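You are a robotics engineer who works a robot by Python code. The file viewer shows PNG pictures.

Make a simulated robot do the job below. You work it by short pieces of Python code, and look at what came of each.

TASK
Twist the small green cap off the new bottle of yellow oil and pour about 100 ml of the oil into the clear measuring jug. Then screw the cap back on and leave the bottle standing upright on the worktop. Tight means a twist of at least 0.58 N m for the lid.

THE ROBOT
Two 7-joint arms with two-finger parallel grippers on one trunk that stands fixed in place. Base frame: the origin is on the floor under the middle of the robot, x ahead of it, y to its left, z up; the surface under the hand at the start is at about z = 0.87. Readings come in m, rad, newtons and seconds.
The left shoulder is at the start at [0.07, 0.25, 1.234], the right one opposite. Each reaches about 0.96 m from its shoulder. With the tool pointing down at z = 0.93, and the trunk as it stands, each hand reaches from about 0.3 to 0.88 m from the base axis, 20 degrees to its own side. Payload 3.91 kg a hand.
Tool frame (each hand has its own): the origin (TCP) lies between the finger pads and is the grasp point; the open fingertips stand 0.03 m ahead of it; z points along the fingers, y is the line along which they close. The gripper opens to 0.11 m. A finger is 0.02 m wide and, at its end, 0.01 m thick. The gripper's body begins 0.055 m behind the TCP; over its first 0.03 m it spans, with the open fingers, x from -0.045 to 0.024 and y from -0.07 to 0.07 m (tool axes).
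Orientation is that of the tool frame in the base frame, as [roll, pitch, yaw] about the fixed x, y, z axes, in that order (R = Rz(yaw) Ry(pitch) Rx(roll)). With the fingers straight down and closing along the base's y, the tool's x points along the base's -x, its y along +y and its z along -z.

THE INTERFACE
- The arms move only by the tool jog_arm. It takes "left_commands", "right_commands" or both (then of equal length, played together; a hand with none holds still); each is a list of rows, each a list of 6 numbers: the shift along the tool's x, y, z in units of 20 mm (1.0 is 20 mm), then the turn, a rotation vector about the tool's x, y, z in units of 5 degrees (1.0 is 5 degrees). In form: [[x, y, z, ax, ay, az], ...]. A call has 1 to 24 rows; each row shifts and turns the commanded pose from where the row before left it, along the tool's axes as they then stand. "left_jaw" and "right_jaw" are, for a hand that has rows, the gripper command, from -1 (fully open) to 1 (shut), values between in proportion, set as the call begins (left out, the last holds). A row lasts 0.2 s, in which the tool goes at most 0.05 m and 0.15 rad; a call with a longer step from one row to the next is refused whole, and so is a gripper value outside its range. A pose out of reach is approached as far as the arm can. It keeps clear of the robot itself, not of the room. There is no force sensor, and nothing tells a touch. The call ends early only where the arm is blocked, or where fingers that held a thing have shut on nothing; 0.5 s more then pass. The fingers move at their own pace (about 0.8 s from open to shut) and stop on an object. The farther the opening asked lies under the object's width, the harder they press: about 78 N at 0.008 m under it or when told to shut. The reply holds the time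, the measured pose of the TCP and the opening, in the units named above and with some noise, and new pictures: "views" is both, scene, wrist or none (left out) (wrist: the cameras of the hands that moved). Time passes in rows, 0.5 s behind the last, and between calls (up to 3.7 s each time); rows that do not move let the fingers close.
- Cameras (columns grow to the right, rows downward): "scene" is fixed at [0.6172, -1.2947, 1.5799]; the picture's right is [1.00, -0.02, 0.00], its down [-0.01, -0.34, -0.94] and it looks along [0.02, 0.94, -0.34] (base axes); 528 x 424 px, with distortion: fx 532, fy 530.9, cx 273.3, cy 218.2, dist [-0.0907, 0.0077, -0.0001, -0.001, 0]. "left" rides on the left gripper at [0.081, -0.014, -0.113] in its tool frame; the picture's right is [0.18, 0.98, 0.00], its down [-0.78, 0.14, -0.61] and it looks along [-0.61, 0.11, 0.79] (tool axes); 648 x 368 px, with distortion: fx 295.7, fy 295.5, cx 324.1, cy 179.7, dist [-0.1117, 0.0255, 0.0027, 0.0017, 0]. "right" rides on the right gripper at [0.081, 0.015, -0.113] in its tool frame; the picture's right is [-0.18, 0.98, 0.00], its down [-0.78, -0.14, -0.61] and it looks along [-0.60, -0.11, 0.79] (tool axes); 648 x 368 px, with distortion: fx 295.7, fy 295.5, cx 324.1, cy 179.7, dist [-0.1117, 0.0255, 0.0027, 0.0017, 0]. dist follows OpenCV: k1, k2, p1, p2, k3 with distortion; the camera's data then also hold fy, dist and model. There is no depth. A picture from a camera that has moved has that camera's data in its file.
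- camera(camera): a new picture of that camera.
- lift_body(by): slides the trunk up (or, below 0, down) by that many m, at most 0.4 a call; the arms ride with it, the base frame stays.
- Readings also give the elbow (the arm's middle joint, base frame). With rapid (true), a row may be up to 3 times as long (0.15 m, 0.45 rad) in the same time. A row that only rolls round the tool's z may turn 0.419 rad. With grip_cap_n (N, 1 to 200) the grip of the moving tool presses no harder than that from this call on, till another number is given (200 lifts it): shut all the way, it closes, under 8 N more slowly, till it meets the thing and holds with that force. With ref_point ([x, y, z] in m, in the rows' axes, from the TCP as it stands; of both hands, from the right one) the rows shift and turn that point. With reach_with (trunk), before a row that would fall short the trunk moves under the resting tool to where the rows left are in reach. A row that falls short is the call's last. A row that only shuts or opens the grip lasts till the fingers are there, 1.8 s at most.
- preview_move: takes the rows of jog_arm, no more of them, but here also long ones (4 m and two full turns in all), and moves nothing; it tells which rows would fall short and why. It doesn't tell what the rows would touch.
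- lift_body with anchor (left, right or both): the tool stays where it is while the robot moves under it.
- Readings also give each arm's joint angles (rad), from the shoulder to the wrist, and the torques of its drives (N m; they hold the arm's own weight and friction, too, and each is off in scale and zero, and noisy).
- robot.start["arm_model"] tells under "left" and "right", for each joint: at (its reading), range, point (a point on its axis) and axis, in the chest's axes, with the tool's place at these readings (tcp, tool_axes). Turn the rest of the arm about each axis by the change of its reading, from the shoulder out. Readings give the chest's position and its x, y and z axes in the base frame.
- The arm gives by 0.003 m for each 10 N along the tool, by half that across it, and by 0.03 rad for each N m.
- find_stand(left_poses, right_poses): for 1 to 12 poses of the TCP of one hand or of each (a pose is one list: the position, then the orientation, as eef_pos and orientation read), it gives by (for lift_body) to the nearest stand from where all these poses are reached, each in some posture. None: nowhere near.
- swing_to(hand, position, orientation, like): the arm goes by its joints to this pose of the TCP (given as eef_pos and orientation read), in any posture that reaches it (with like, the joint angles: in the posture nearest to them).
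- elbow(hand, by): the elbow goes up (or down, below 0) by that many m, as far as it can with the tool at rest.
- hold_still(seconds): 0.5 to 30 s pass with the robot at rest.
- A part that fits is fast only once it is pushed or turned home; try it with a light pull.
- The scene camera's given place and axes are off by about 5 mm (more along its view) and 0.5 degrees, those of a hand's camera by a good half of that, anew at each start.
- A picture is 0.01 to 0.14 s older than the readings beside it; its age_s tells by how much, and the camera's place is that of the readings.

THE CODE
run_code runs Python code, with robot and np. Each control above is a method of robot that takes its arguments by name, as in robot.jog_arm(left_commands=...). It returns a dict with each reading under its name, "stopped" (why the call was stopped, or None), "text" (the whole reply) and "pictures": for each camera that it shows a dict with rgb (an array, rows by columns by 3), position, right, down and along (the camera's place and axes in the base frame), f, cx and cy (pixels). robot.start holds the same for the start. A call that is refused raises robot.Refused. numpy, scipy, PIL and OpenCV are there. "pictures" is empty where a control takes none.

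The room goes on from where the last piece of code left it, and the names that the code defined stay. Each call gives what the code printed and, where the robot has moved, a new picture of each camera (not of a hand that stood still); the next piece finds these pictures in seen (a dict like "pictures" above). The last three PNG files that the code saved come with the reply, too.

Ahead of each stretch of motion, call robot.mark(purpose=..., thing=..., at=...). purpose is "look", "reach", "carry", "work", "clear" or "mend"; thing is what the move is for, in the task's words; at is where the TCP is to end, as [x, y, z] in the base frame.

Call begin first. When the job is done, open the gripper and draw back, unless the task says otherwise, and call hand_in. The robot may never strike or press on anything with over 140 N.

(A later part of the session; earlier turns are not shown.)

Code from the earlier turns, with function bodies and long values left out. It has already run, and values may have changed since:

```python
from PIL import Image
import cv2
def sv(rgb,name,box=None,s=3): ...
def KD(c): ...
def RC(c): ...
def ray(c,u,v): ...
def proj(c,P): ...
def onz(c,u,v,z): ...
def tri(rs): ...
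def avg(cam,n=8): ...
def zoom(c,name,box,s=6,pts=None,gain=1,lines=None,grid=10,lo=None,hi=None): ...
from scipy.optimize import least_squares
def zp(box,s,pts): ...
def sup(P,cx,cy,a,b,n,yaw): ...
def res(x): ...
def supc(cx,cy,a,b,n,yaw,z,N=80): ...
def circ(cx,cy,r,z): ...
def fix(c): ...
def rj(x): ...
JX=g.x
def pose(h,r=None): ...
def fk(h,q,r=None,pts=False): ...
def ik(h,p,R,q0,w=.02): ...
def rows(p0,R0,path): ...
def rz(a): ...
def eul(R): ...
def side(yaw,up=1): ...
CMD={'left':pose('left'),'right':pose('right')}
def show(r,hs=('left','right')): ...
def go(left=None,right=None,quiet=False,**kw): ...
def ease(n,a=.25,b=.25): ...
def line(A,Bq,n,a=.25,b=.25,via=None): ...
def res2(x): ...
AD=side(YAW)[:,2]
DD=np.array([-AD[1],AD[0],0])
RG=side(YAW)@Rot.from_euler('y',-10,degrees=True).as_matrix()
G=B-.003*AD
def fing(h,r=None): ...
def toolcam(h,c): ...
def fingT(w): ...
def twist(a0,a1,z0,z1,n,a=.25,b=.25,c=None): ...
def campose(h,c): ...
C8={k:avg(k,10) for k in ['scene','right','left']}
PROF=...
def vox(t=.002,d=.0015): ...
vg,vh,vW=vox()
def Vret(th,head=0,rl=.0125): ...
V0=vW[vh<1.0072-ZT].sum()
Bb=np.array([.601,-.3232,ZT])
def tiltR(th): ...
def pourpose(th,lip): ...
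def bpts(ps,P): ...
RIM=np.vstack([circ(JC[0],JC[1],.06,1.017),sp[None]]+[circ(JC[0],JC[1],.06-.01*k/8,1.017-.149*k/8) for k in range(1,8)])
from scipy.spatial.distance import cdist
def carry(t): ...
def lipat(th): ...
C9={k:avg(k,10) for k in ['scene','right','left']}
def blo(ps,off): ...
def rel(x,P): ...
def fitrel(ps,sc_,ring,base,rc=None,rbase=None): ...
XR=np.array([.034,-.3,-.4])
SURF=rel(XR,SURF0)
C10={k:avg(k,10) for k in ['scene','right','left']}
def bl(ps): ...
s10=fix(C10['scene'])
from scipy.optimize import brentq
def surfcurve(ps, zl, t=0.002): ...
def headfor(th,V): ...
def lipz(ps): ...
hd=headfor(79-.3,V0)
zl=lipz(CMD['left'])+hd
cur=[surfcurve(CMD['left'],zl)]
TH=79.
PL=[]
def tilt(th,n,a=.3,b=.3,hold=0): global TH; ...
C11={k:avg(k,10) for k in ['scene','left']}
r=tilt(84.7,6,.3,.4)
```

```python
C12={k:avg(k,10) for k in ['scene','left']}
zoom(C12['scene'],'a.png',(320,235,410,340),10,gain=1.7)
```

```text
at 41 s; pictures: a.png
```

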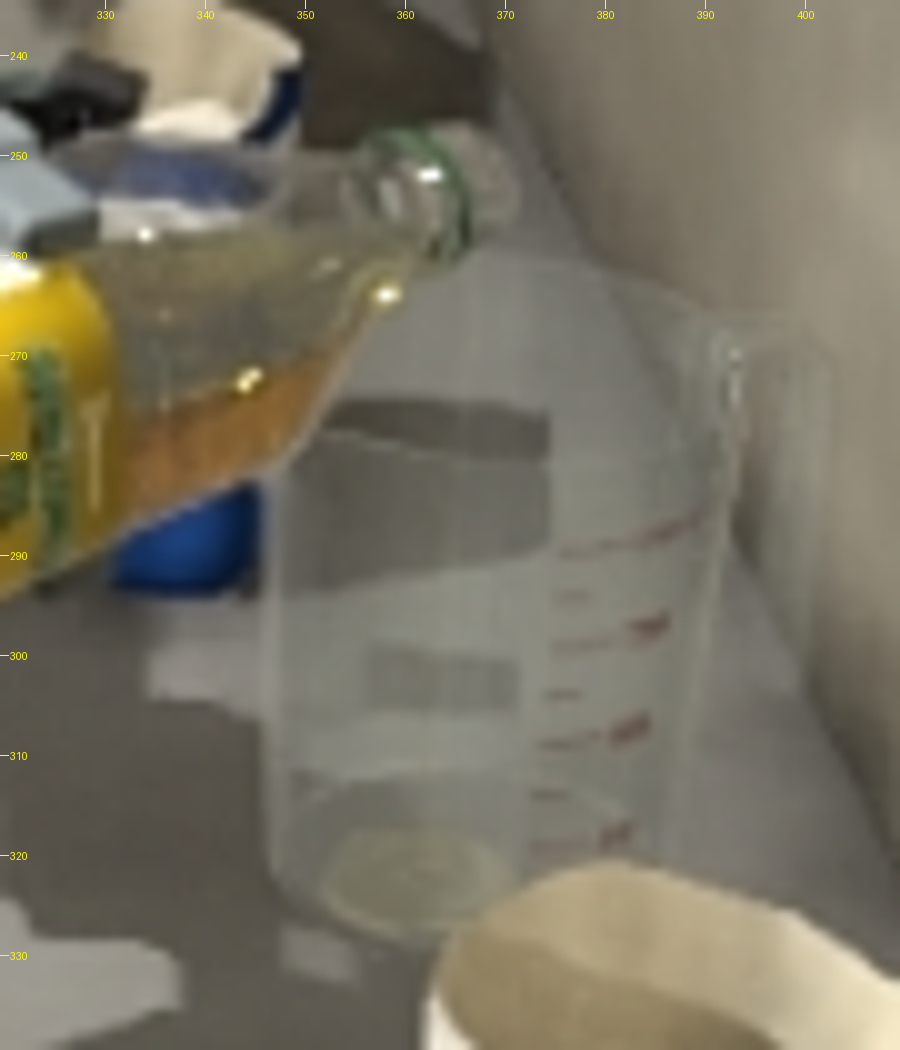

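```python
def vol_left(c):
    a=c.get('f32',c['rgb']).astype(float);o=(a[...,0]-a[...,2])/(a[...,0]+a[...,2]+1);T=toolcam('left',c)
    o=cv2.GaussianBlur(o,(0,0),1.0);HU=[]
    for y in range(10,112,3):
        row=o[y,290:420];idx=np.where(row>.22)[0]
        if len(idx)==0 or idx.max()>127: continue
        i=idx.max();x=290+i+(row[i]-.22)/(row[i]-row[i+1])
        p,d=ray(T,x,y);p=G+RG@p-Bb+[0,0,XR[0]];d=RG@d;w=.039
        for k in range(4):
            q=p+d*(-w-p@AD)/(d@AD);w=np.interp(q[2],PROF[:,0],PROF[:,1])-.002
        HU.append((q[2],q@DD))
    HU=np.array(HU);R=campose('left',c)[1];g=RG@R.T@[0,0,1];sl=g[2]/-(g@DD)
    u0=np.median(HU[:,1]-sl*HU[:,0])
    return (vW*np.clip((vg[None]-(u0+sl*vh[:,None]))/.0015+.5,0,1)).sum(),90-np.degrees(np.arctan(sl))
def jlev(V): return brentq(lambda h:np.pi*h*(.049**2+.049*.066*h+(.066*h)**2/3)*1e6-V,-.001,.14)
def jugpic(c,name):
    c=fix(c);pts=[]
    for V in(0,50,100,150):
        h=jlev(V);pts+=list(proj(c,circ(JX[0],JX[1],.049+.066*h,.872+h))[[10,19,28,36]])
    zoom(c,name,(335,285,400,340),14,lo=30,hi=130,pts=pts)
    a=c.get('f32',c['rgb']).astype(float)[301:316,359:368].mean(1);print('rows301.. R-B',(a[:,0]-a[:,2]).round(0),'G',a[:,1].round(0))
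VREF=[vol_left(C11['left']),vol_left(PL[1][1]['pictures']['left']),vol_left(C12['left'])];print(VREF)
print([proj(s10,circ(JX[0],JX[1],.049+.066*jlev(V),.872+jlev(V)))[:,1].min().round(2) for V in(0,50,100,150)])
r=tilt(87,5,.3,.4,hold=5);print(vol_left(r['pictures']['left']))
C13={k:avg(k,4) for k in ['scene','left']};print(vol_left(C13['left']))
zoom(C13['scene'],'a.png',(320,235,410,340),9,gain=1.7);jugpic(C13['scene'],'b.png')
```

```text
[(np.float64(645.645943057114), np.float64(82.9557641035536)), (np.float64(638.4989223711011), np.float64(84.63535714373708)), (np.float64(633.6758506057138), np.float64(84.63365239837786))]
[np.float64(311.07), np.float64(308.82), np.float64(306.6), np.float64(304.41)]
t 47.1 stopped None
left [ 0.7544 -0.1943  1.0559] err mm [-1.7  0.9 -0.4] rot err deg [ 0.1  -0.23  0.06] w 0.0758
   q [ 0.846 -0.143 -0.581  1.044 -1.587  0.651  0.386] tau [30.31 -8.49  4.87 13.36  1.37 -1.3   0.39] elbow [0.3792 0.1811 0.9852]
(np.float64(597.7909677677153), np.float64(86.80512232723437))
(np.float64(601.884734991371), np.float64(86.8030062411728))
rows301.. R-B [ 7.  7.  6.  6.  6.  6.  7.  9. 13. 17. 18. 17. 16. 16. 16.] G [69. 70. 71. 71. 70. 76. 81. 81. 78. 81. 77. 75. 74. 73. 74.]
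at 47 s; pictures: scene, a.png, b.png
```

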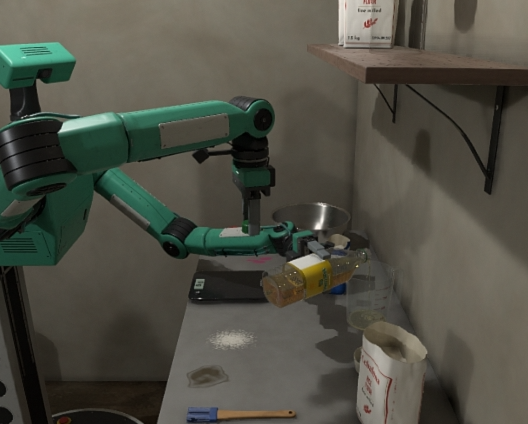

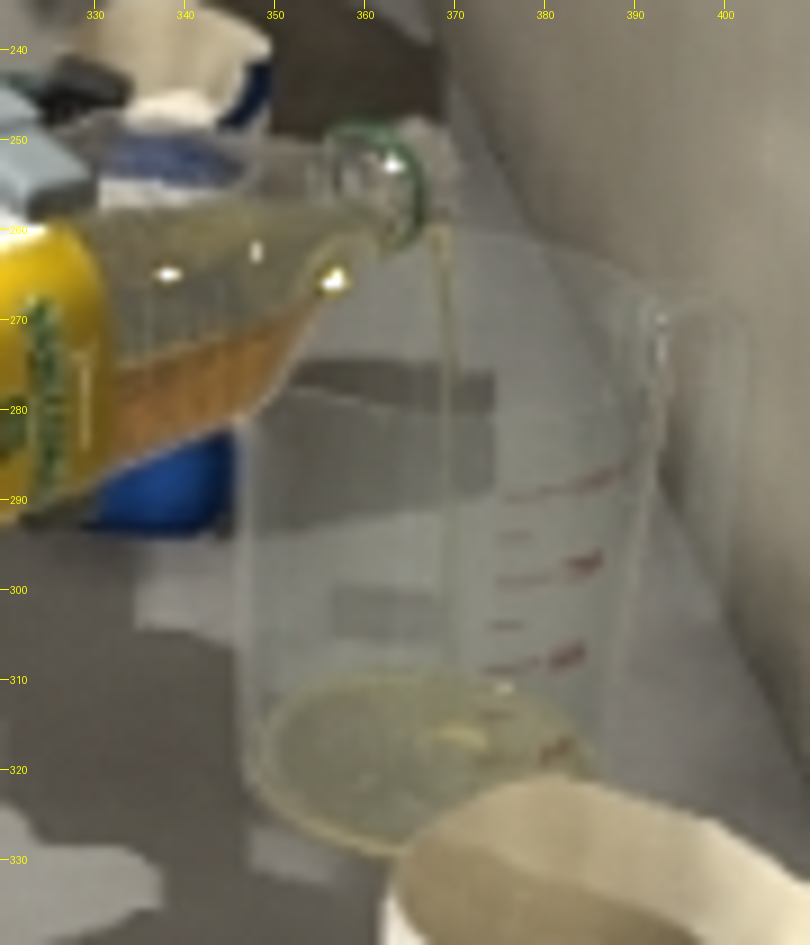

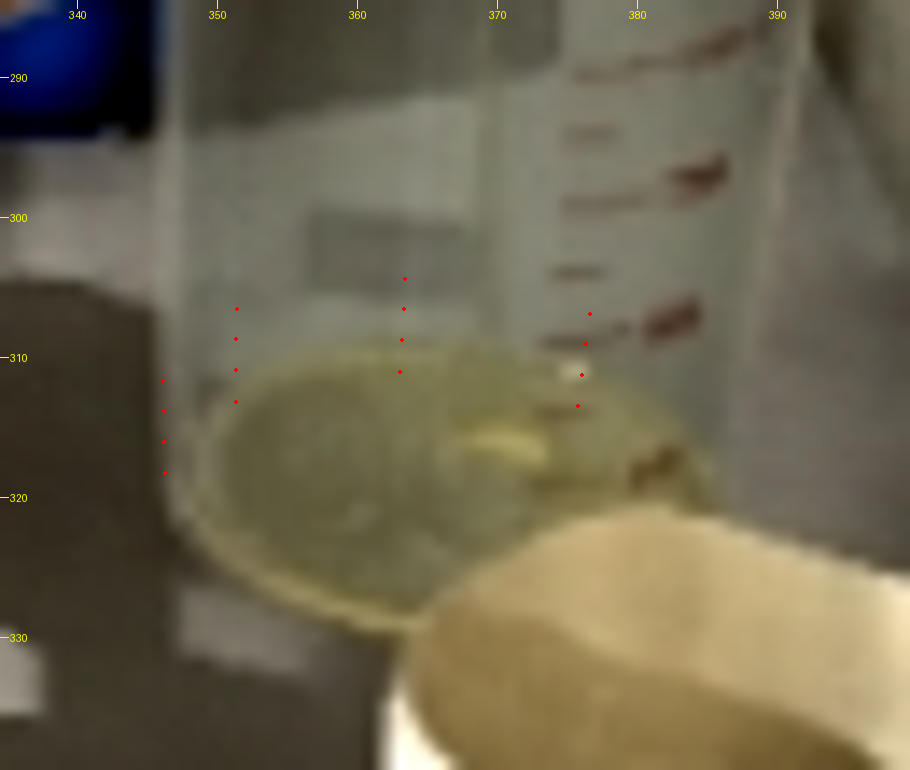

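```python
def vol_jug(c):
    a=c.get('f32',c['rgb']).astype(float)[298:316,358:368].mean(1);y=a[:,0]-a[:,2]
    lo=np.median(y[:4]);hi=np.median(y[-6:]);m=(lo+hi)/2
    i=np.where((y[:-1]>m)&(y[1:]>m))[0][0];e=298+i-(y[i]-m)/(y[i]-y[i-1])
    return (311.07-e)/4.47*100
def est(n=3):
    C={k:avg(k,n) for k in['scene','left']};return vol_jug(C['scene']),641-vol_left(C['left'])[0]
H=[(47.1,45.)];t=50.9
for it in range(14):
    vj,vb=est();v=(vj+vb)/2;H.append((t,v));k=max(0,len(H)-4);rate=np.clip((v-H[k][1])/(t-H[k][0]),1,10)
    print(t,TH,round(vj),round(vb),round(rate,1))
    if v+rate*1.0>=100: break
    th=min(TH+.15,88.2)
    lp=[pourpose(x,lipat(x)) for x in np.linspace(TH,th,4)[1:]];r=go(lp,quiet=True);TH=th;t=r['time_s']
r=tilt(76,8,.15,.4)
C14={k:avg(k,8) for k in ['scene','left']};print(vol_jug(C14['scene']))
zoom(C14['scene'],'a.png',(320,235,410,340),9,gain=1.7);jugpic(C14['scene'],'b.png')
```

```text
50.9 87 77 75 8.1
52.1 87.15 81 72 6.3
53.0 87.30000000000001 86 78 6.3
54.2 87.45000000000002 90 80 2.9
55.1 87.60000000000002 99 96 7.0
t 57.2 stopped None
left [ 0.7561 -0.1935  1.0457] err mm [-1.2  1.   1.1] rot err deg [ 0.14  0.09 -0.08] w 0.0758
   q [ 0.853 -0.134 -0.606  1.033 -1.604  0.648  0.229] tau [29.06 -7.81  4.97 12.25  1.28 -1.45  0.6 ] elbow [0.3763 0.1855 0.9871]
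96.9386553632397
rows301.. R-B [ 6.  6.  6.  6.  7.  8. 10. 12. 13. 14. 13. 13. 13. 13. 12.] G [71. 72. 72. 72. 72. 69. 72. 73. 74. 72. 72. 72. 72. 72. 72.]
at 58 s; pictures: scene, left, a.png, b.png
```

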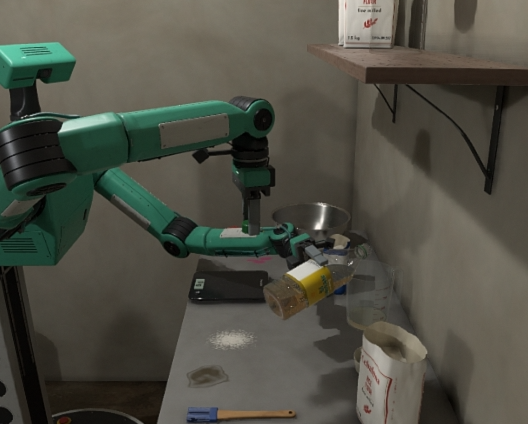

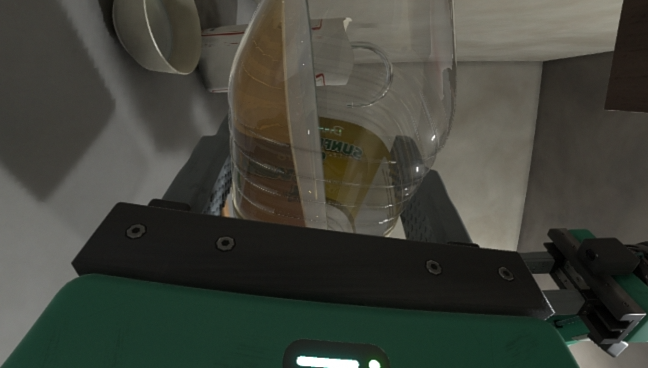

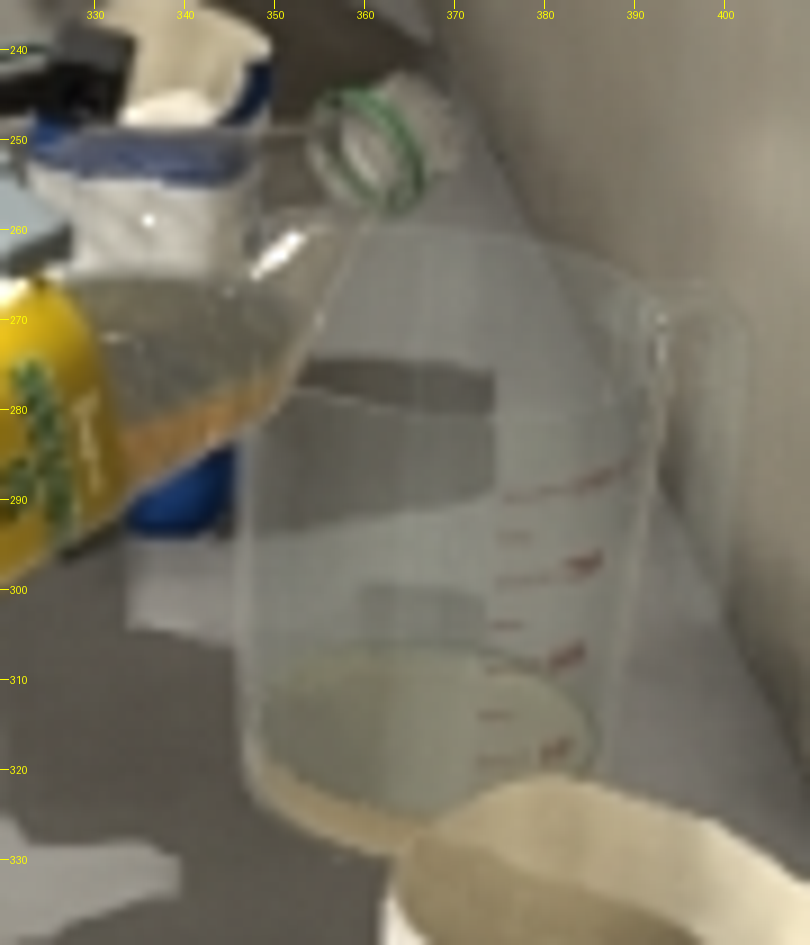

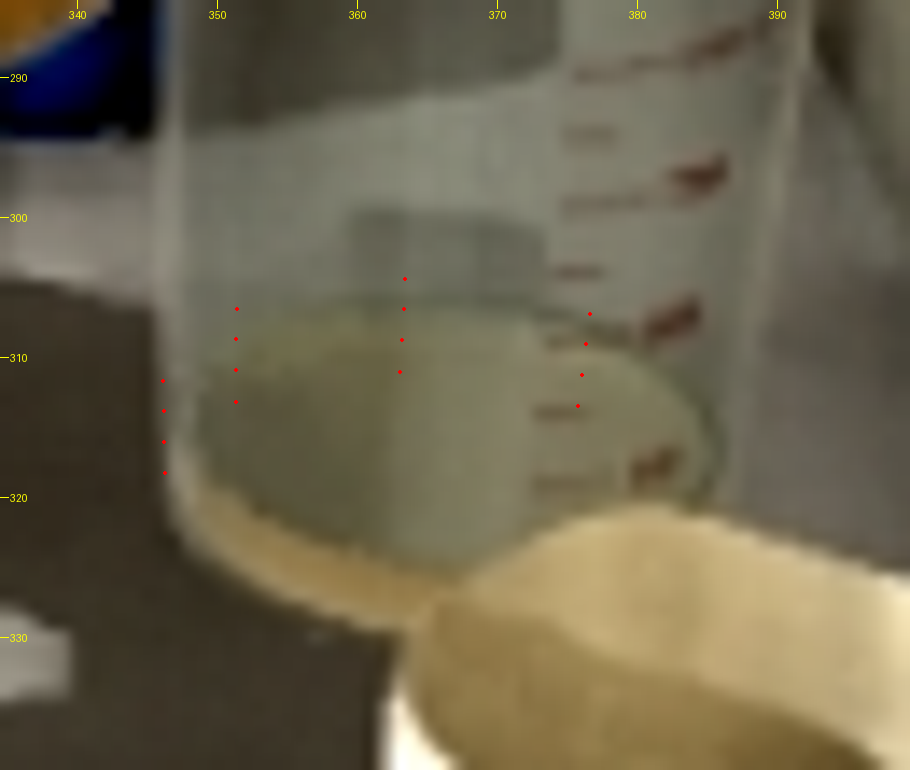

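```python
C15={k:avg(k,24) for k in ['scene']};C15['left']=avg('left',8);C15['right']=avg('right',8)
s15=fix(C15['scene']);a=s15['f32']
red=(a[...,0]-a[...,1])[285:323,374:378].mean(1);lum=a[285:323,374:378,1].mean(1)
print(np.c_[np.arange(285,323),red,lum].round(1).T)
print('col362 G',a[302:333,360:364,1].mean(1).round(1));print('col362 R-G',(a[...,0]-a[...,1])[302:333,360:363].mean(1).round(1))
zoom(s15,'a.png',(340,282,396,336),18,lo=30,hi=120)
zoom(C15['left'],'b.png',(220,0,470,250),4,gain=2,grid=20)
```

```text
[[285.  286.  287.  288.  289.  290.  291.  292.  293.  294.  295.  296.
  297.  298.  299.  300.  301.  302.  303.  304.  305.  306.  307.  308.
  309.  310.  311.  312.  313.  314.  315.  316.  317.  318.  319.  320.
  321.  322. ]
 [  0.2   0.2   0.4   1.    1.8   2.    1.4   0.9   1.5   2.1   1.6   0.8
    0.4   1.1   1.8   1.4   0.5   0.5   1.6   2.5   1.8   0.6   0.6   2.
    3.2   3.    2.    1.8   2.6   3.3   2.9   2.3   2.4   3.3   4.2   4.2
    4.5   6. ]
 [ 74.2  74.2  74.1  73.7  73.7  73.6  78.9  79.6  79.2  75.3  77.5  80.8
   80.5  79.8  74.9  77.4  80.2  79.7  78.8  69.   77.   77.2  70.9  70.2
   69.8  81.   79.2  77.8  76.8  70.   75.9  76.8  76.8  75.9  69.5  72.9
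   76.7  91.1]]
col362 G [70.  70.2 70.6 71.4 67.4 69.3 71.8 71.6 69.2 68.9 68.8 69.  68.8 68.9
 68.4 68.4 68.  67.1 67.4 67.3 67.4 67.8 69.8 74.3 77.6 79.2 81.7 79.6
 59.  54.7 55.7]
col362 R-G [ 0.1  0.1  0.  -0.3 -0.4  0.1  1.1  1.7  1.8  1.7  1.7  1.7  1.6  1.7
  1.6  1.8  1.9  1.9  1.9  1.9  2.   2.9  5.   7.5  9.1  9.4  8.3  6.6
  4.6  3.4  3.4]
at 58 s; pictures: a.png, b.png
```

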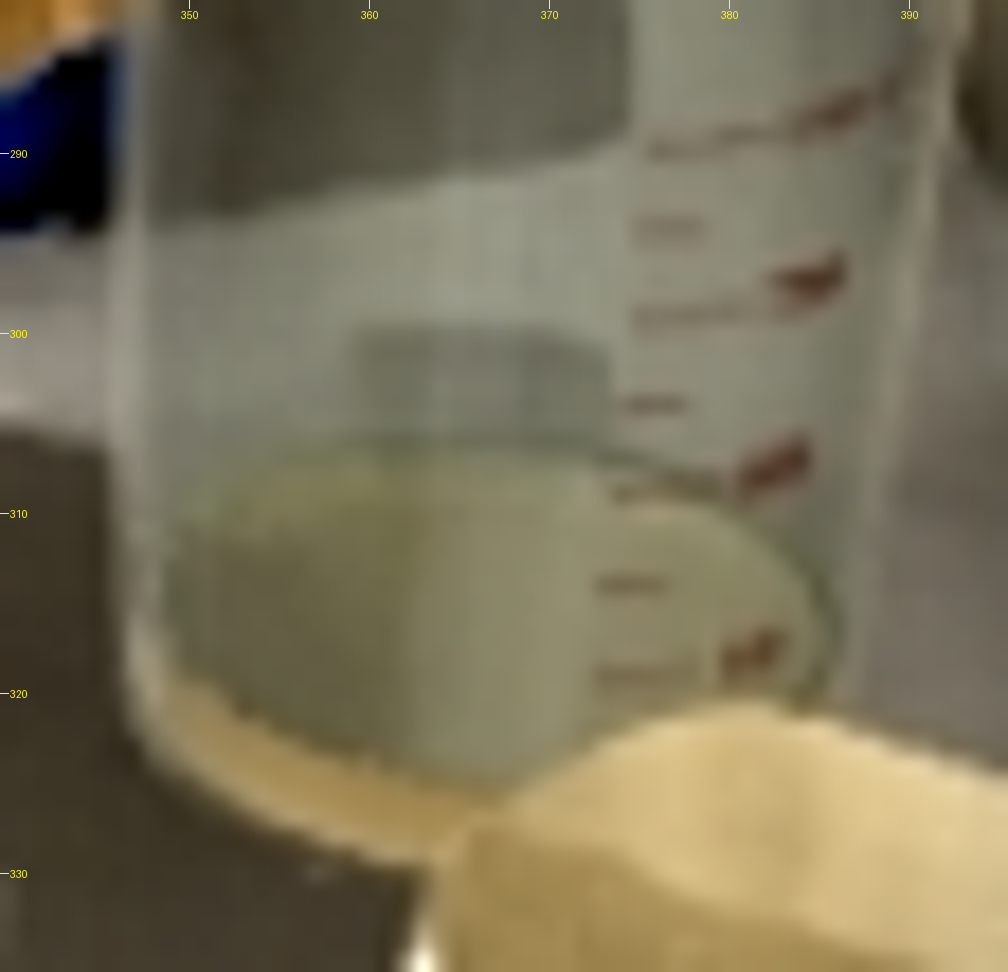

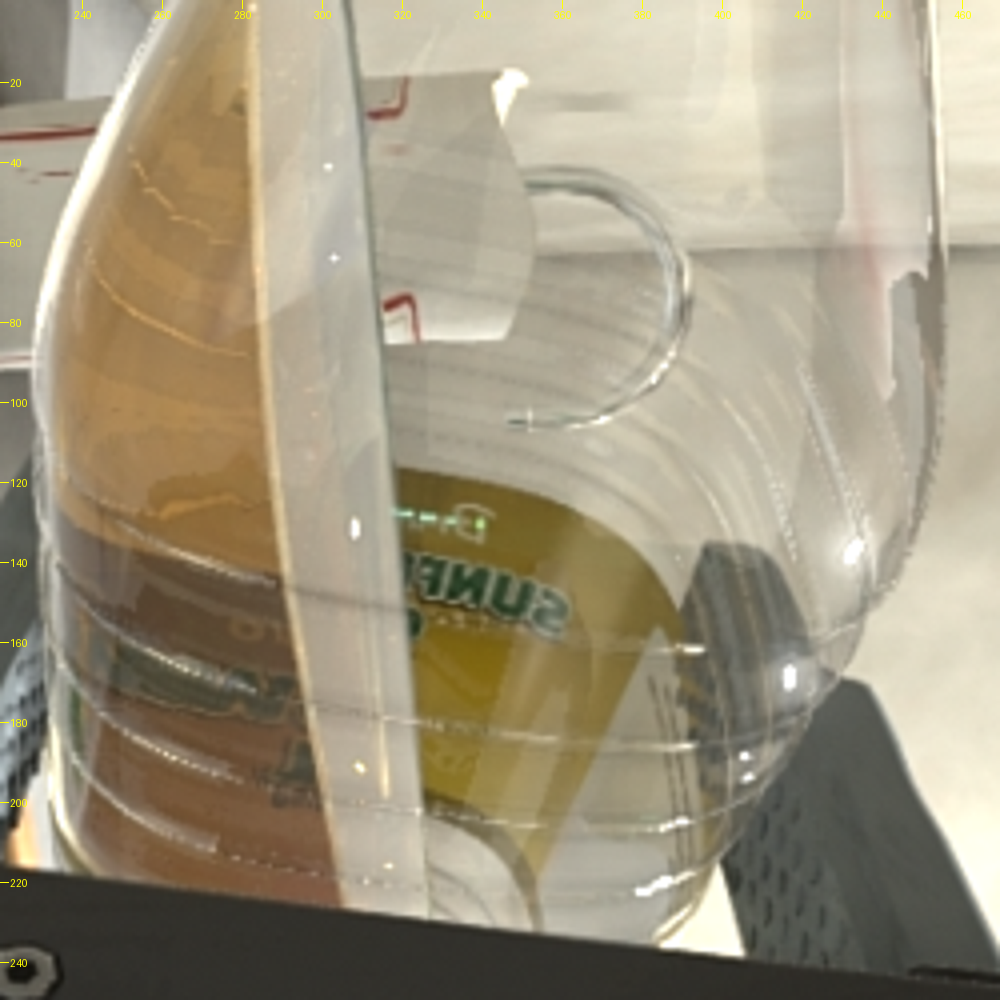

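```python
so=zp((340,282),18,[(160,590),(185,515),(250,465),(340,445),(440,440),(540,445),(640,465),(730,495),(800,555),(835,630),(820,700),(500,800),(420,790),(350,765),(280,740),(220,700),(178,655)])
for z in(.882,.885,.888):
    P=np.array([onz(s15,*q,z) for q in so]);g=least_squares(lambda x:np.hypot(P[:,0]-x[0],P[:,1]-x[1])-x[2],[.88,-.12,.05]);cx,cy,rs=g.x
    # marks on the wall
    zs=[]
    for u,v in[(375,319.1),(374.5,314),(375,308.8),(376,303.9),(376.5,299.05),(376.5,294.2),(377,289.7)]:
        o,d=ray(s15,u,v);f=lambda t:np.hypot(*(o+t*d)[:2]-[cx,cy])-(rs+.003+.06*((o+t*d)[2]-z))
        t0=(np.array([cx,cy])-o[:2])@d[:2]/(d[:2]@d[:2]);zs.append((o+brentq(f,.5,t0)*d)[2])
    vol=lambda z1:np.pi*1e6*((rs+.06*(z1-z))**3-rs**3)/(3*.06)
    Vm=np.array([vol(x) for x in zs]);k=np.polyfit(np.arange(2,9),Vm,1)
    print(z,g.x,'marks z',np.array(zs),'ml per mark',k[0].round(1),'oil',(-k[1]).round(1),'in marks',(-k[1]/k[0]).round(2))
def vol_pts(c,pts):
    T=toolcam('left',c);HU=[]
    for x,y in pts:
        p,d=ray(T,x,y);p=G+RG@p-Bb+[0,0,XR[0]];d=RG@d;w=.039
        for k in range(4):
            q=p+d*(-w-p@AD)/(d@AD);w=np.interp(q[2],PROF[:,0],PROF[:,1])-.002
        HU.append((q[2],q@DD))
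    HU=np.array(HU);R=campose('left',c)[1];g=RG@R.T@[0,0,1];sl=g[2]/-(g@DD);u0=np.mean(HU[:,1]-sl*HU[:,0])
    return (vW*np.clip((vg[None]-(u0+sl*vh[:,None]))/.0015+.5,0,1)).sum().round(),(90-np.degrees(np.arctan(sl))).round(2)
def edge(c,ys=(170,176,186,192,206,212)):
    b=cv2.GaussianBlur(c['f32'][...,2],(0,0),1);return [(285.5+np.argmax(np.diff(b[y,285:330])),y) for y in ys]
for C in(C9,C10,C15):print(edge(C['left']),vol_pts(C['left'],edge(C['left'])))
```

```text
0.882 [ 0.8918 -0.1089  0.0498] marks z [0.9028 0.9181 0.9332 0.9472 0.961  0.9749 0.9874] ml per mark 127.6 oil 88.3 in marks 0.69
0.885 [ 0.8906 -0.1139  0.0496] marks z [0.9057 0.9209 0.936  0.9499 0.9637 0.9775 0.99  ] ml per mark 125.9 oil 87.1 in marks 0.69
0.888 [ 0.8895 -0.119   0.0494] marks z [0.9087 0.9238 0.9388 0.9527 0.9664 0.9801 0.9926] ml per mark 124.3 oil 85.9 in marks 0.69
[(np.float64(300.5), 170), (np.float64(302.5), 176), (np.float64(305.5), 186), (np.float64(307.5), 192), (np.float64(311.5), 206), (np.float64(313.5), 212)] (np.float64(680.0), np.float64(71.72))
[(np.float64(320.5), 170), (np.float64(321.5), 176), (np.float64(322.5), 186), (np.float64(322.5), 192), (np.float64(322.5), 206), (np.float64(322.5), 212)] (np.float64(655.0), np.float64(78.9))
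[(np.float64(294.5), 170), (np.float64(295.5), 176), (np.float64(297.5), 186), (np.float64(298.5), 192), (np.float64(301.5), 206), (np.float64(302.5), 212)] (np.float64(574.0), np.float64(76.09))
at 58 s; pictures: none, as the robot has not moved
```

```python
print('before',vol_jug(C15['scene']))
def est(n=8):
    C={k:avg(k,n) for k in['scene','left']};v,th=vol_left(C['left']);return vol_jug(C['scene'])-7,641-3.2*(th-84)-v,th,C
r=tilt(87.6,12,.25,.6,hold=2)
vj,vb,th,CC=est();print(vj,vb,th)
zoom(CC['scene'],'c.png',(320,235,410,340),8,gain=1.7)
n=int(np.clip(round((100-2.5-(vj+vb+2*95)/4)/4/.2),0,7));print('hold rows',n)
lp=[CMD['left']]*n+[pourpose(x,lipat(x)) for x in TH+(76-TH)*ease(8,.15,.4)];r=go(lp);TH=76
C16={'scene':avg('scene',24),'left':avg('left',8),'right':avg('right',6)}
print(vol_jug(C16['scene']),vol_pts(C16['left'],edge(C16['left'])))
zoom(C16['scene'],'a.png',(340,282,396,336),18,lo=30,hi=120)
```

```text
before 96.42143066362728
t 60.4 stopped None
left [ 0.7551 -0.1945  1.0584] err mm [-1.1  0.7  1.2] rot err deg [ 0.36 -0.15 -0.11] w 0.0758
   q [ 0.853 -0.14  -0.592  1.044 -1.578  0.648  0.405] tau [30.48 -7.84  4.88 12.69  1.36 -1.24  0.36] elbow [0.3751 0.1852 0.9878]
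100.47298776714752 99.30290879082759 87.52718126775292
hold rows 0
t 62.9 stopped None
left [ 0.7561 -0.1937  1.0459] err mm [-1.2  0.8  1.3] rot err deg [ 0.05  0.18 -0.26] w 0.0758
   q [ 0.855 -0.131 -0.611  1.031 -1.593  0.646  0.223] tau [29.81 -8.69  5.57 11.69  1.37 -1.14  0.47] elbow [0.3791 0.1877 0.9841]
right [ 0.6018 -0.3226  1.2333] err mm [0.2 2.5 0.3] rot err deg [ 0.14  0.04 -0.24] w 0.0349
   q [-0.871  2.309  1.063  1.606 -1.122  1.595 -2.738] tau [19.55  7.57  9.09 -3.87  0.09  0.    0.09] elbow [ 0.2914 -0.538   1.4102]
106.49451513240027 (np.float64(566.0), np.float64(76.28))
at 63 s; pictures: scene, c.png, a.png
```

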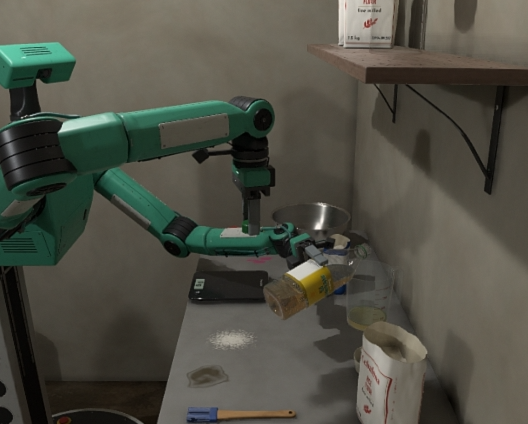

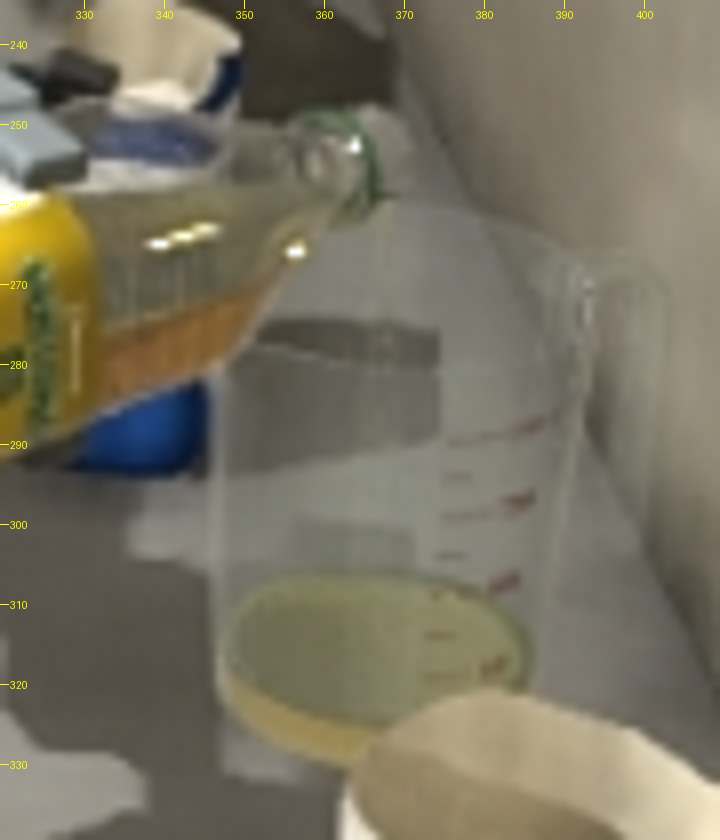

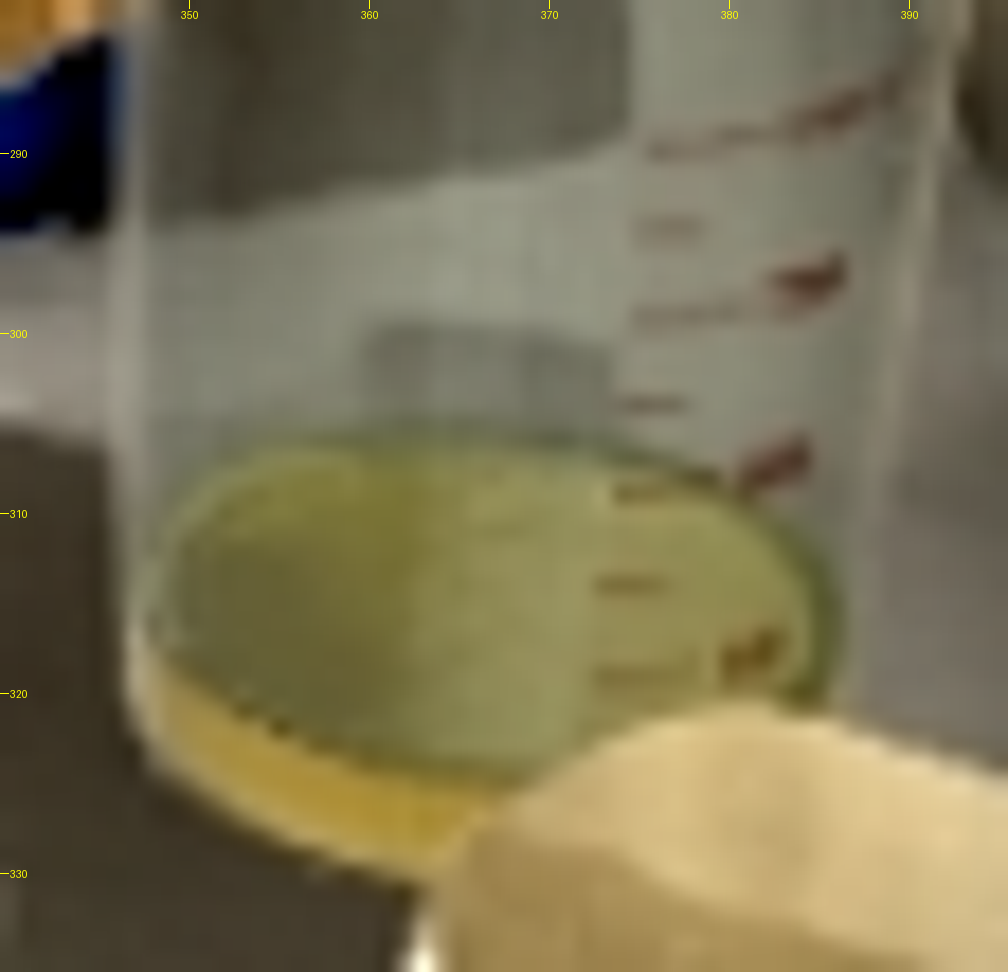

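```python
G2=G+[0,0,XR[0]+.008];st=CMD['left']
def back(t):
    c1=G2+[0,0,.018]+.015*DD;c2=st[0]-.06*DD+[0,0,.0]
    p=(1-t)**3*G2+3*t*(1-t)**2*c1+3*t*t*(1-t)*c2+t**3*st[0]
    u=np.clip((t-.04)/.96,0,1);u=(u*u/.4 if u<.2 else u-.1)/.9
    return p,tiltR(76*u)@RG
lp=[back(max(0,1-t)) for t in ease(24,.25,.3)]
CAPP=np.vstack([circ(.601,-.323,.03,z) for z in(1.2,1.23)])
ok=True
for ps in lp[1::2]:
    P=bpts(ps,SURF);d=(cdist(P,RIM).min().round(3),P[:,2].min().round(3),cdist(P,CAPP).min().round(3));print(ps[0],d);ok&=d[0]>.012 and d[1]>.874 and d[2]>.02
pv=robot.preview_move(left_commands=rows(*CMD['left'],lp))['text'];print(pv,ok)
if ok and 'every row' in pv:
    robot.mark(purpose='carry',thing='bottle of yellow oil',at=(G+[0,0,XR[0]]).tolist())
    r=go(lp)
    C17={k:avg(k,10) for k in ['scene','right','left']}
    def pair(A,Bc,name,box,s,**k):
        zoom(A,'_1.png',box,s,**k);zoom(Bc,'_2.png',box,s,**k);a,b=Image.open('_1.png'),Image.open('_2.png');im=Image.new('RGB',(a.width*2,a.height));im.paste(a,(0,0));im.paste(b,(a.width,0))
        import os;os.remove('_1.png');os.remove('_2.png');im.save(name)
    pair(C8['scene'],C17['scene'],'a.png',(205,245,295,395),7,gain=1.5)
    pair(C8['right'],C17['right'],'b.png',(270,0,380,125),7,gain=1.8)
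```

```text
[ 0.7543 -0.1964  1.0446] (np.float64(0.02), np.float64(0.971), np.float64(0.155))
[ 0.7448 -0.2026  1.0444] (np.float64(0.031), np.float64(0.962), np.float64(0.161))
[ 0.7276 -0.215   1.0434] (np.float64(0.053), np.float64(0.945), np.float64(0.162))
[ 0.7055 -0.2321  1.0413] (np.float64(0.084), np.float64(0.928), np.float64(0.15))
[ 0.6829 -0.2506  1.0383] (np.float64(0.116), np.float64(0.913), np.float64(0.127))
[ 0.6607 -0.2691  1.0345] (np.float64(0.15), np.float64(0.9), np.float64(0.106))
[ 0.6403 -0.2866  1.0299] (np.float64(0.181), np.float64(0.891), np.float64(0.067))
[ 0.6227 -0.3017  1.0248] (np.float64(0.21), np.float64(0.885), np.float64(0.038))
[ 0.6096 -0.3128  1.0195] (np.float64(0.23), np.float64(0.882), np.float64(0.042))
[ 0.6028 -0.3182  1.0154] (np.float64(0.238), np.float64(0.879), np.float64(0.048))
[ 0.6001 -0.3202  1.0129] (np.float64(0.242), np.float64(0.877), np.float64(0.051))
[ 0.5994 -0.3206  1.012 ] (np.float64(0.242), np.float64(0.876), np.float64(0.052))
every row is in reach True
t 67.8 stopped None
left [ 0.5979 -0.3191  1.0151] err mm [-1.5  1.5  3.1] rot err deg [-0.02 -0.05 -0.14] w 0.0756
   q [ 0.686 -0.206 -0.974  1.389 -2.796  0.524  0.126] tau [ 22.15 -13.29   6.19  12.7   -0.25  -2.43   0.21] elbow [0.3237 0.151  0.9388]
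right [ 0.6018 -0.3226  1.2333] err mm [0.2 2.5 0.3] rot err deg [ 0.14  0.04 -0.24] w 0.0349
   q [-0.873  2.313  1.063  1.604 -1.122  1.595 -2.738] tau [19.58  7.71  8.99 -3.62  0.06 -0.01  0.07] elbow [ 0.294  -0.5329  1.4071]
at 68 s; pictures: scene, left, a.png, b.png
```

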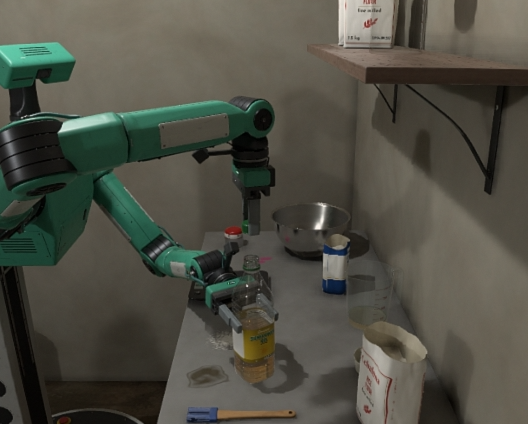

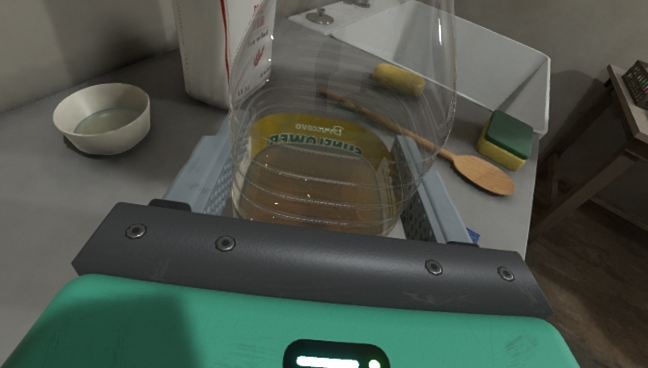

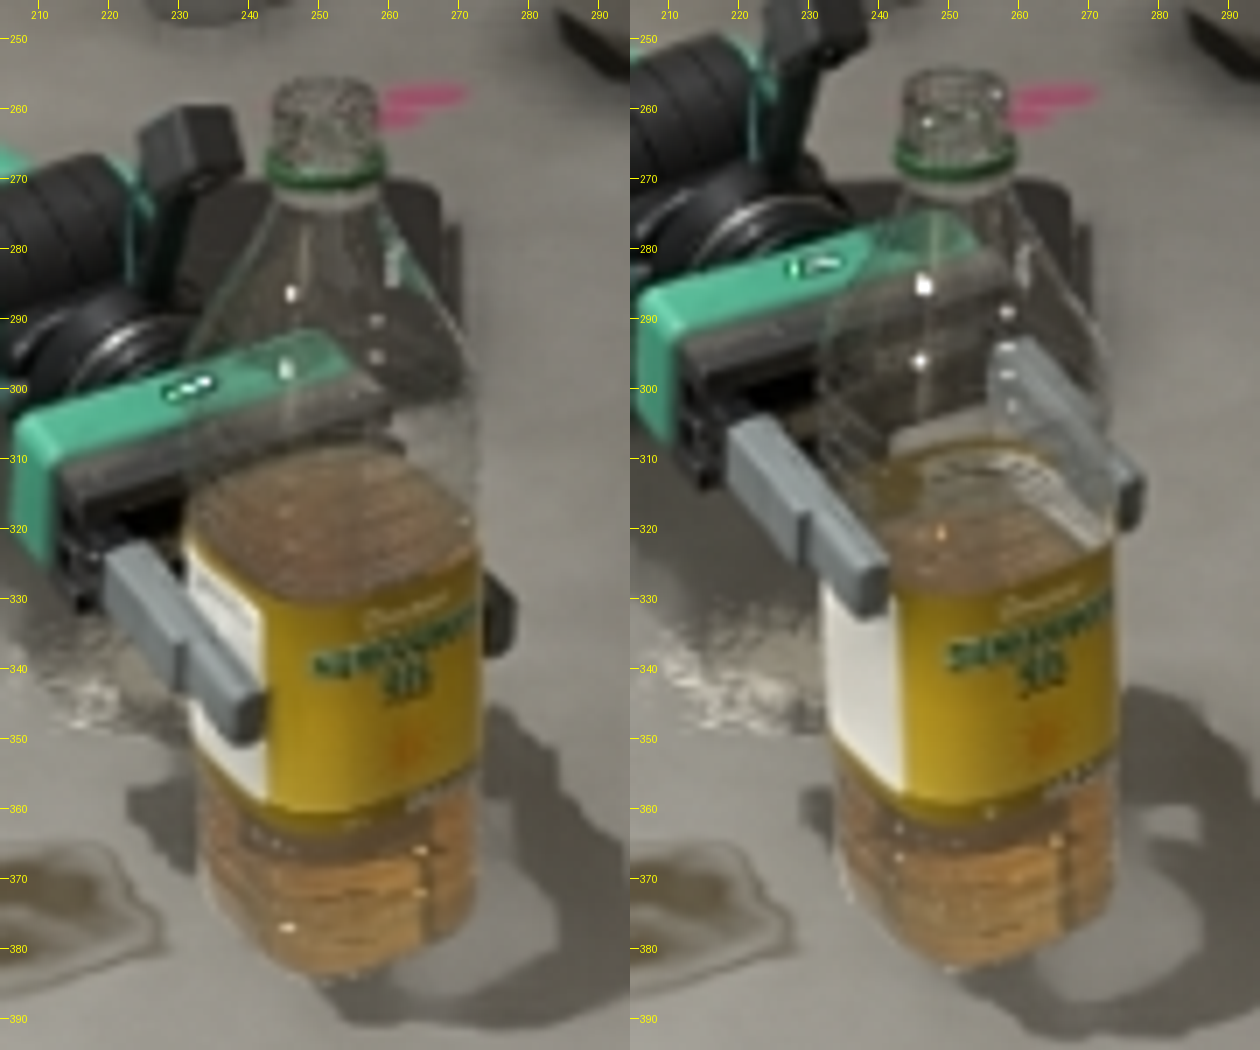

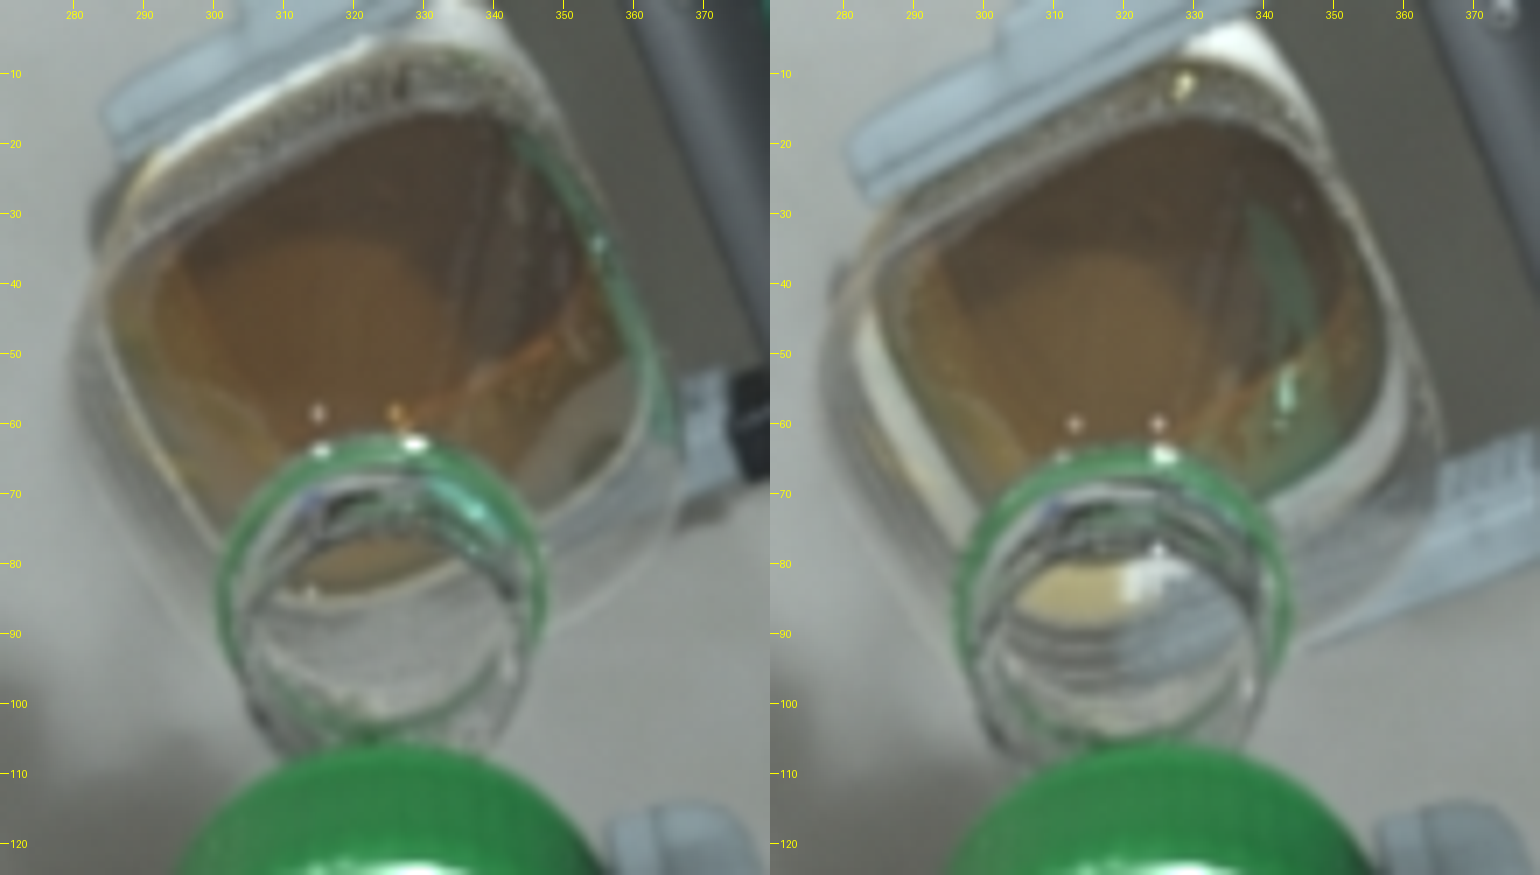

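```python
tgt=CMD['left'][0]+[0,.001,-.0052]
r=go(line(CMD['left'],(tgt,RG),3,0,.5))
C18={k:avg(k,12) for k in ['scene','right','left']}
pair(C8['scene'],C18['scene'],'a.png',(215,245,285,395),8,gain=1.5)
pair(C8['right'],C18['right'],'b.png',(290,50,360,120),10,gain=1.8)
zoom(C18['left'],'c.png',(215,80,445,245),6,gain=1.7)
```

```text
t 68.8 stopped None
left [ 0.5968 -0.3182  1.0095] err mm [-2.6  1.4  2.7] rot err deg [-0.11 -0.01 -0.03] w 0.0756
   q [ 0.679 -0.202 -0.976  1.386 -2.793  0.511  0.122] tau [ 22.41 -12.21   6.12  12.04  -0.18  -2.22   0.18] elbow [0.3242 0.1532 0.9362]
right [ 0.6016 -0.3227  1.2334] err mm [0.  2.4 0.4] rot err deg [ 0.16 -0.02 -0.24] w 0.0349
   q [-0.873  2.313  1.063  1.604 -1.122  1.595 -2.738] tau [19.07  7.77  8.79 -3.83  0.08 -0.01  0.06] elbow [ 0.294  -0.5329  1.4071]
at 69 s; pictures: scene, left, a.png, b.png, c.png
```

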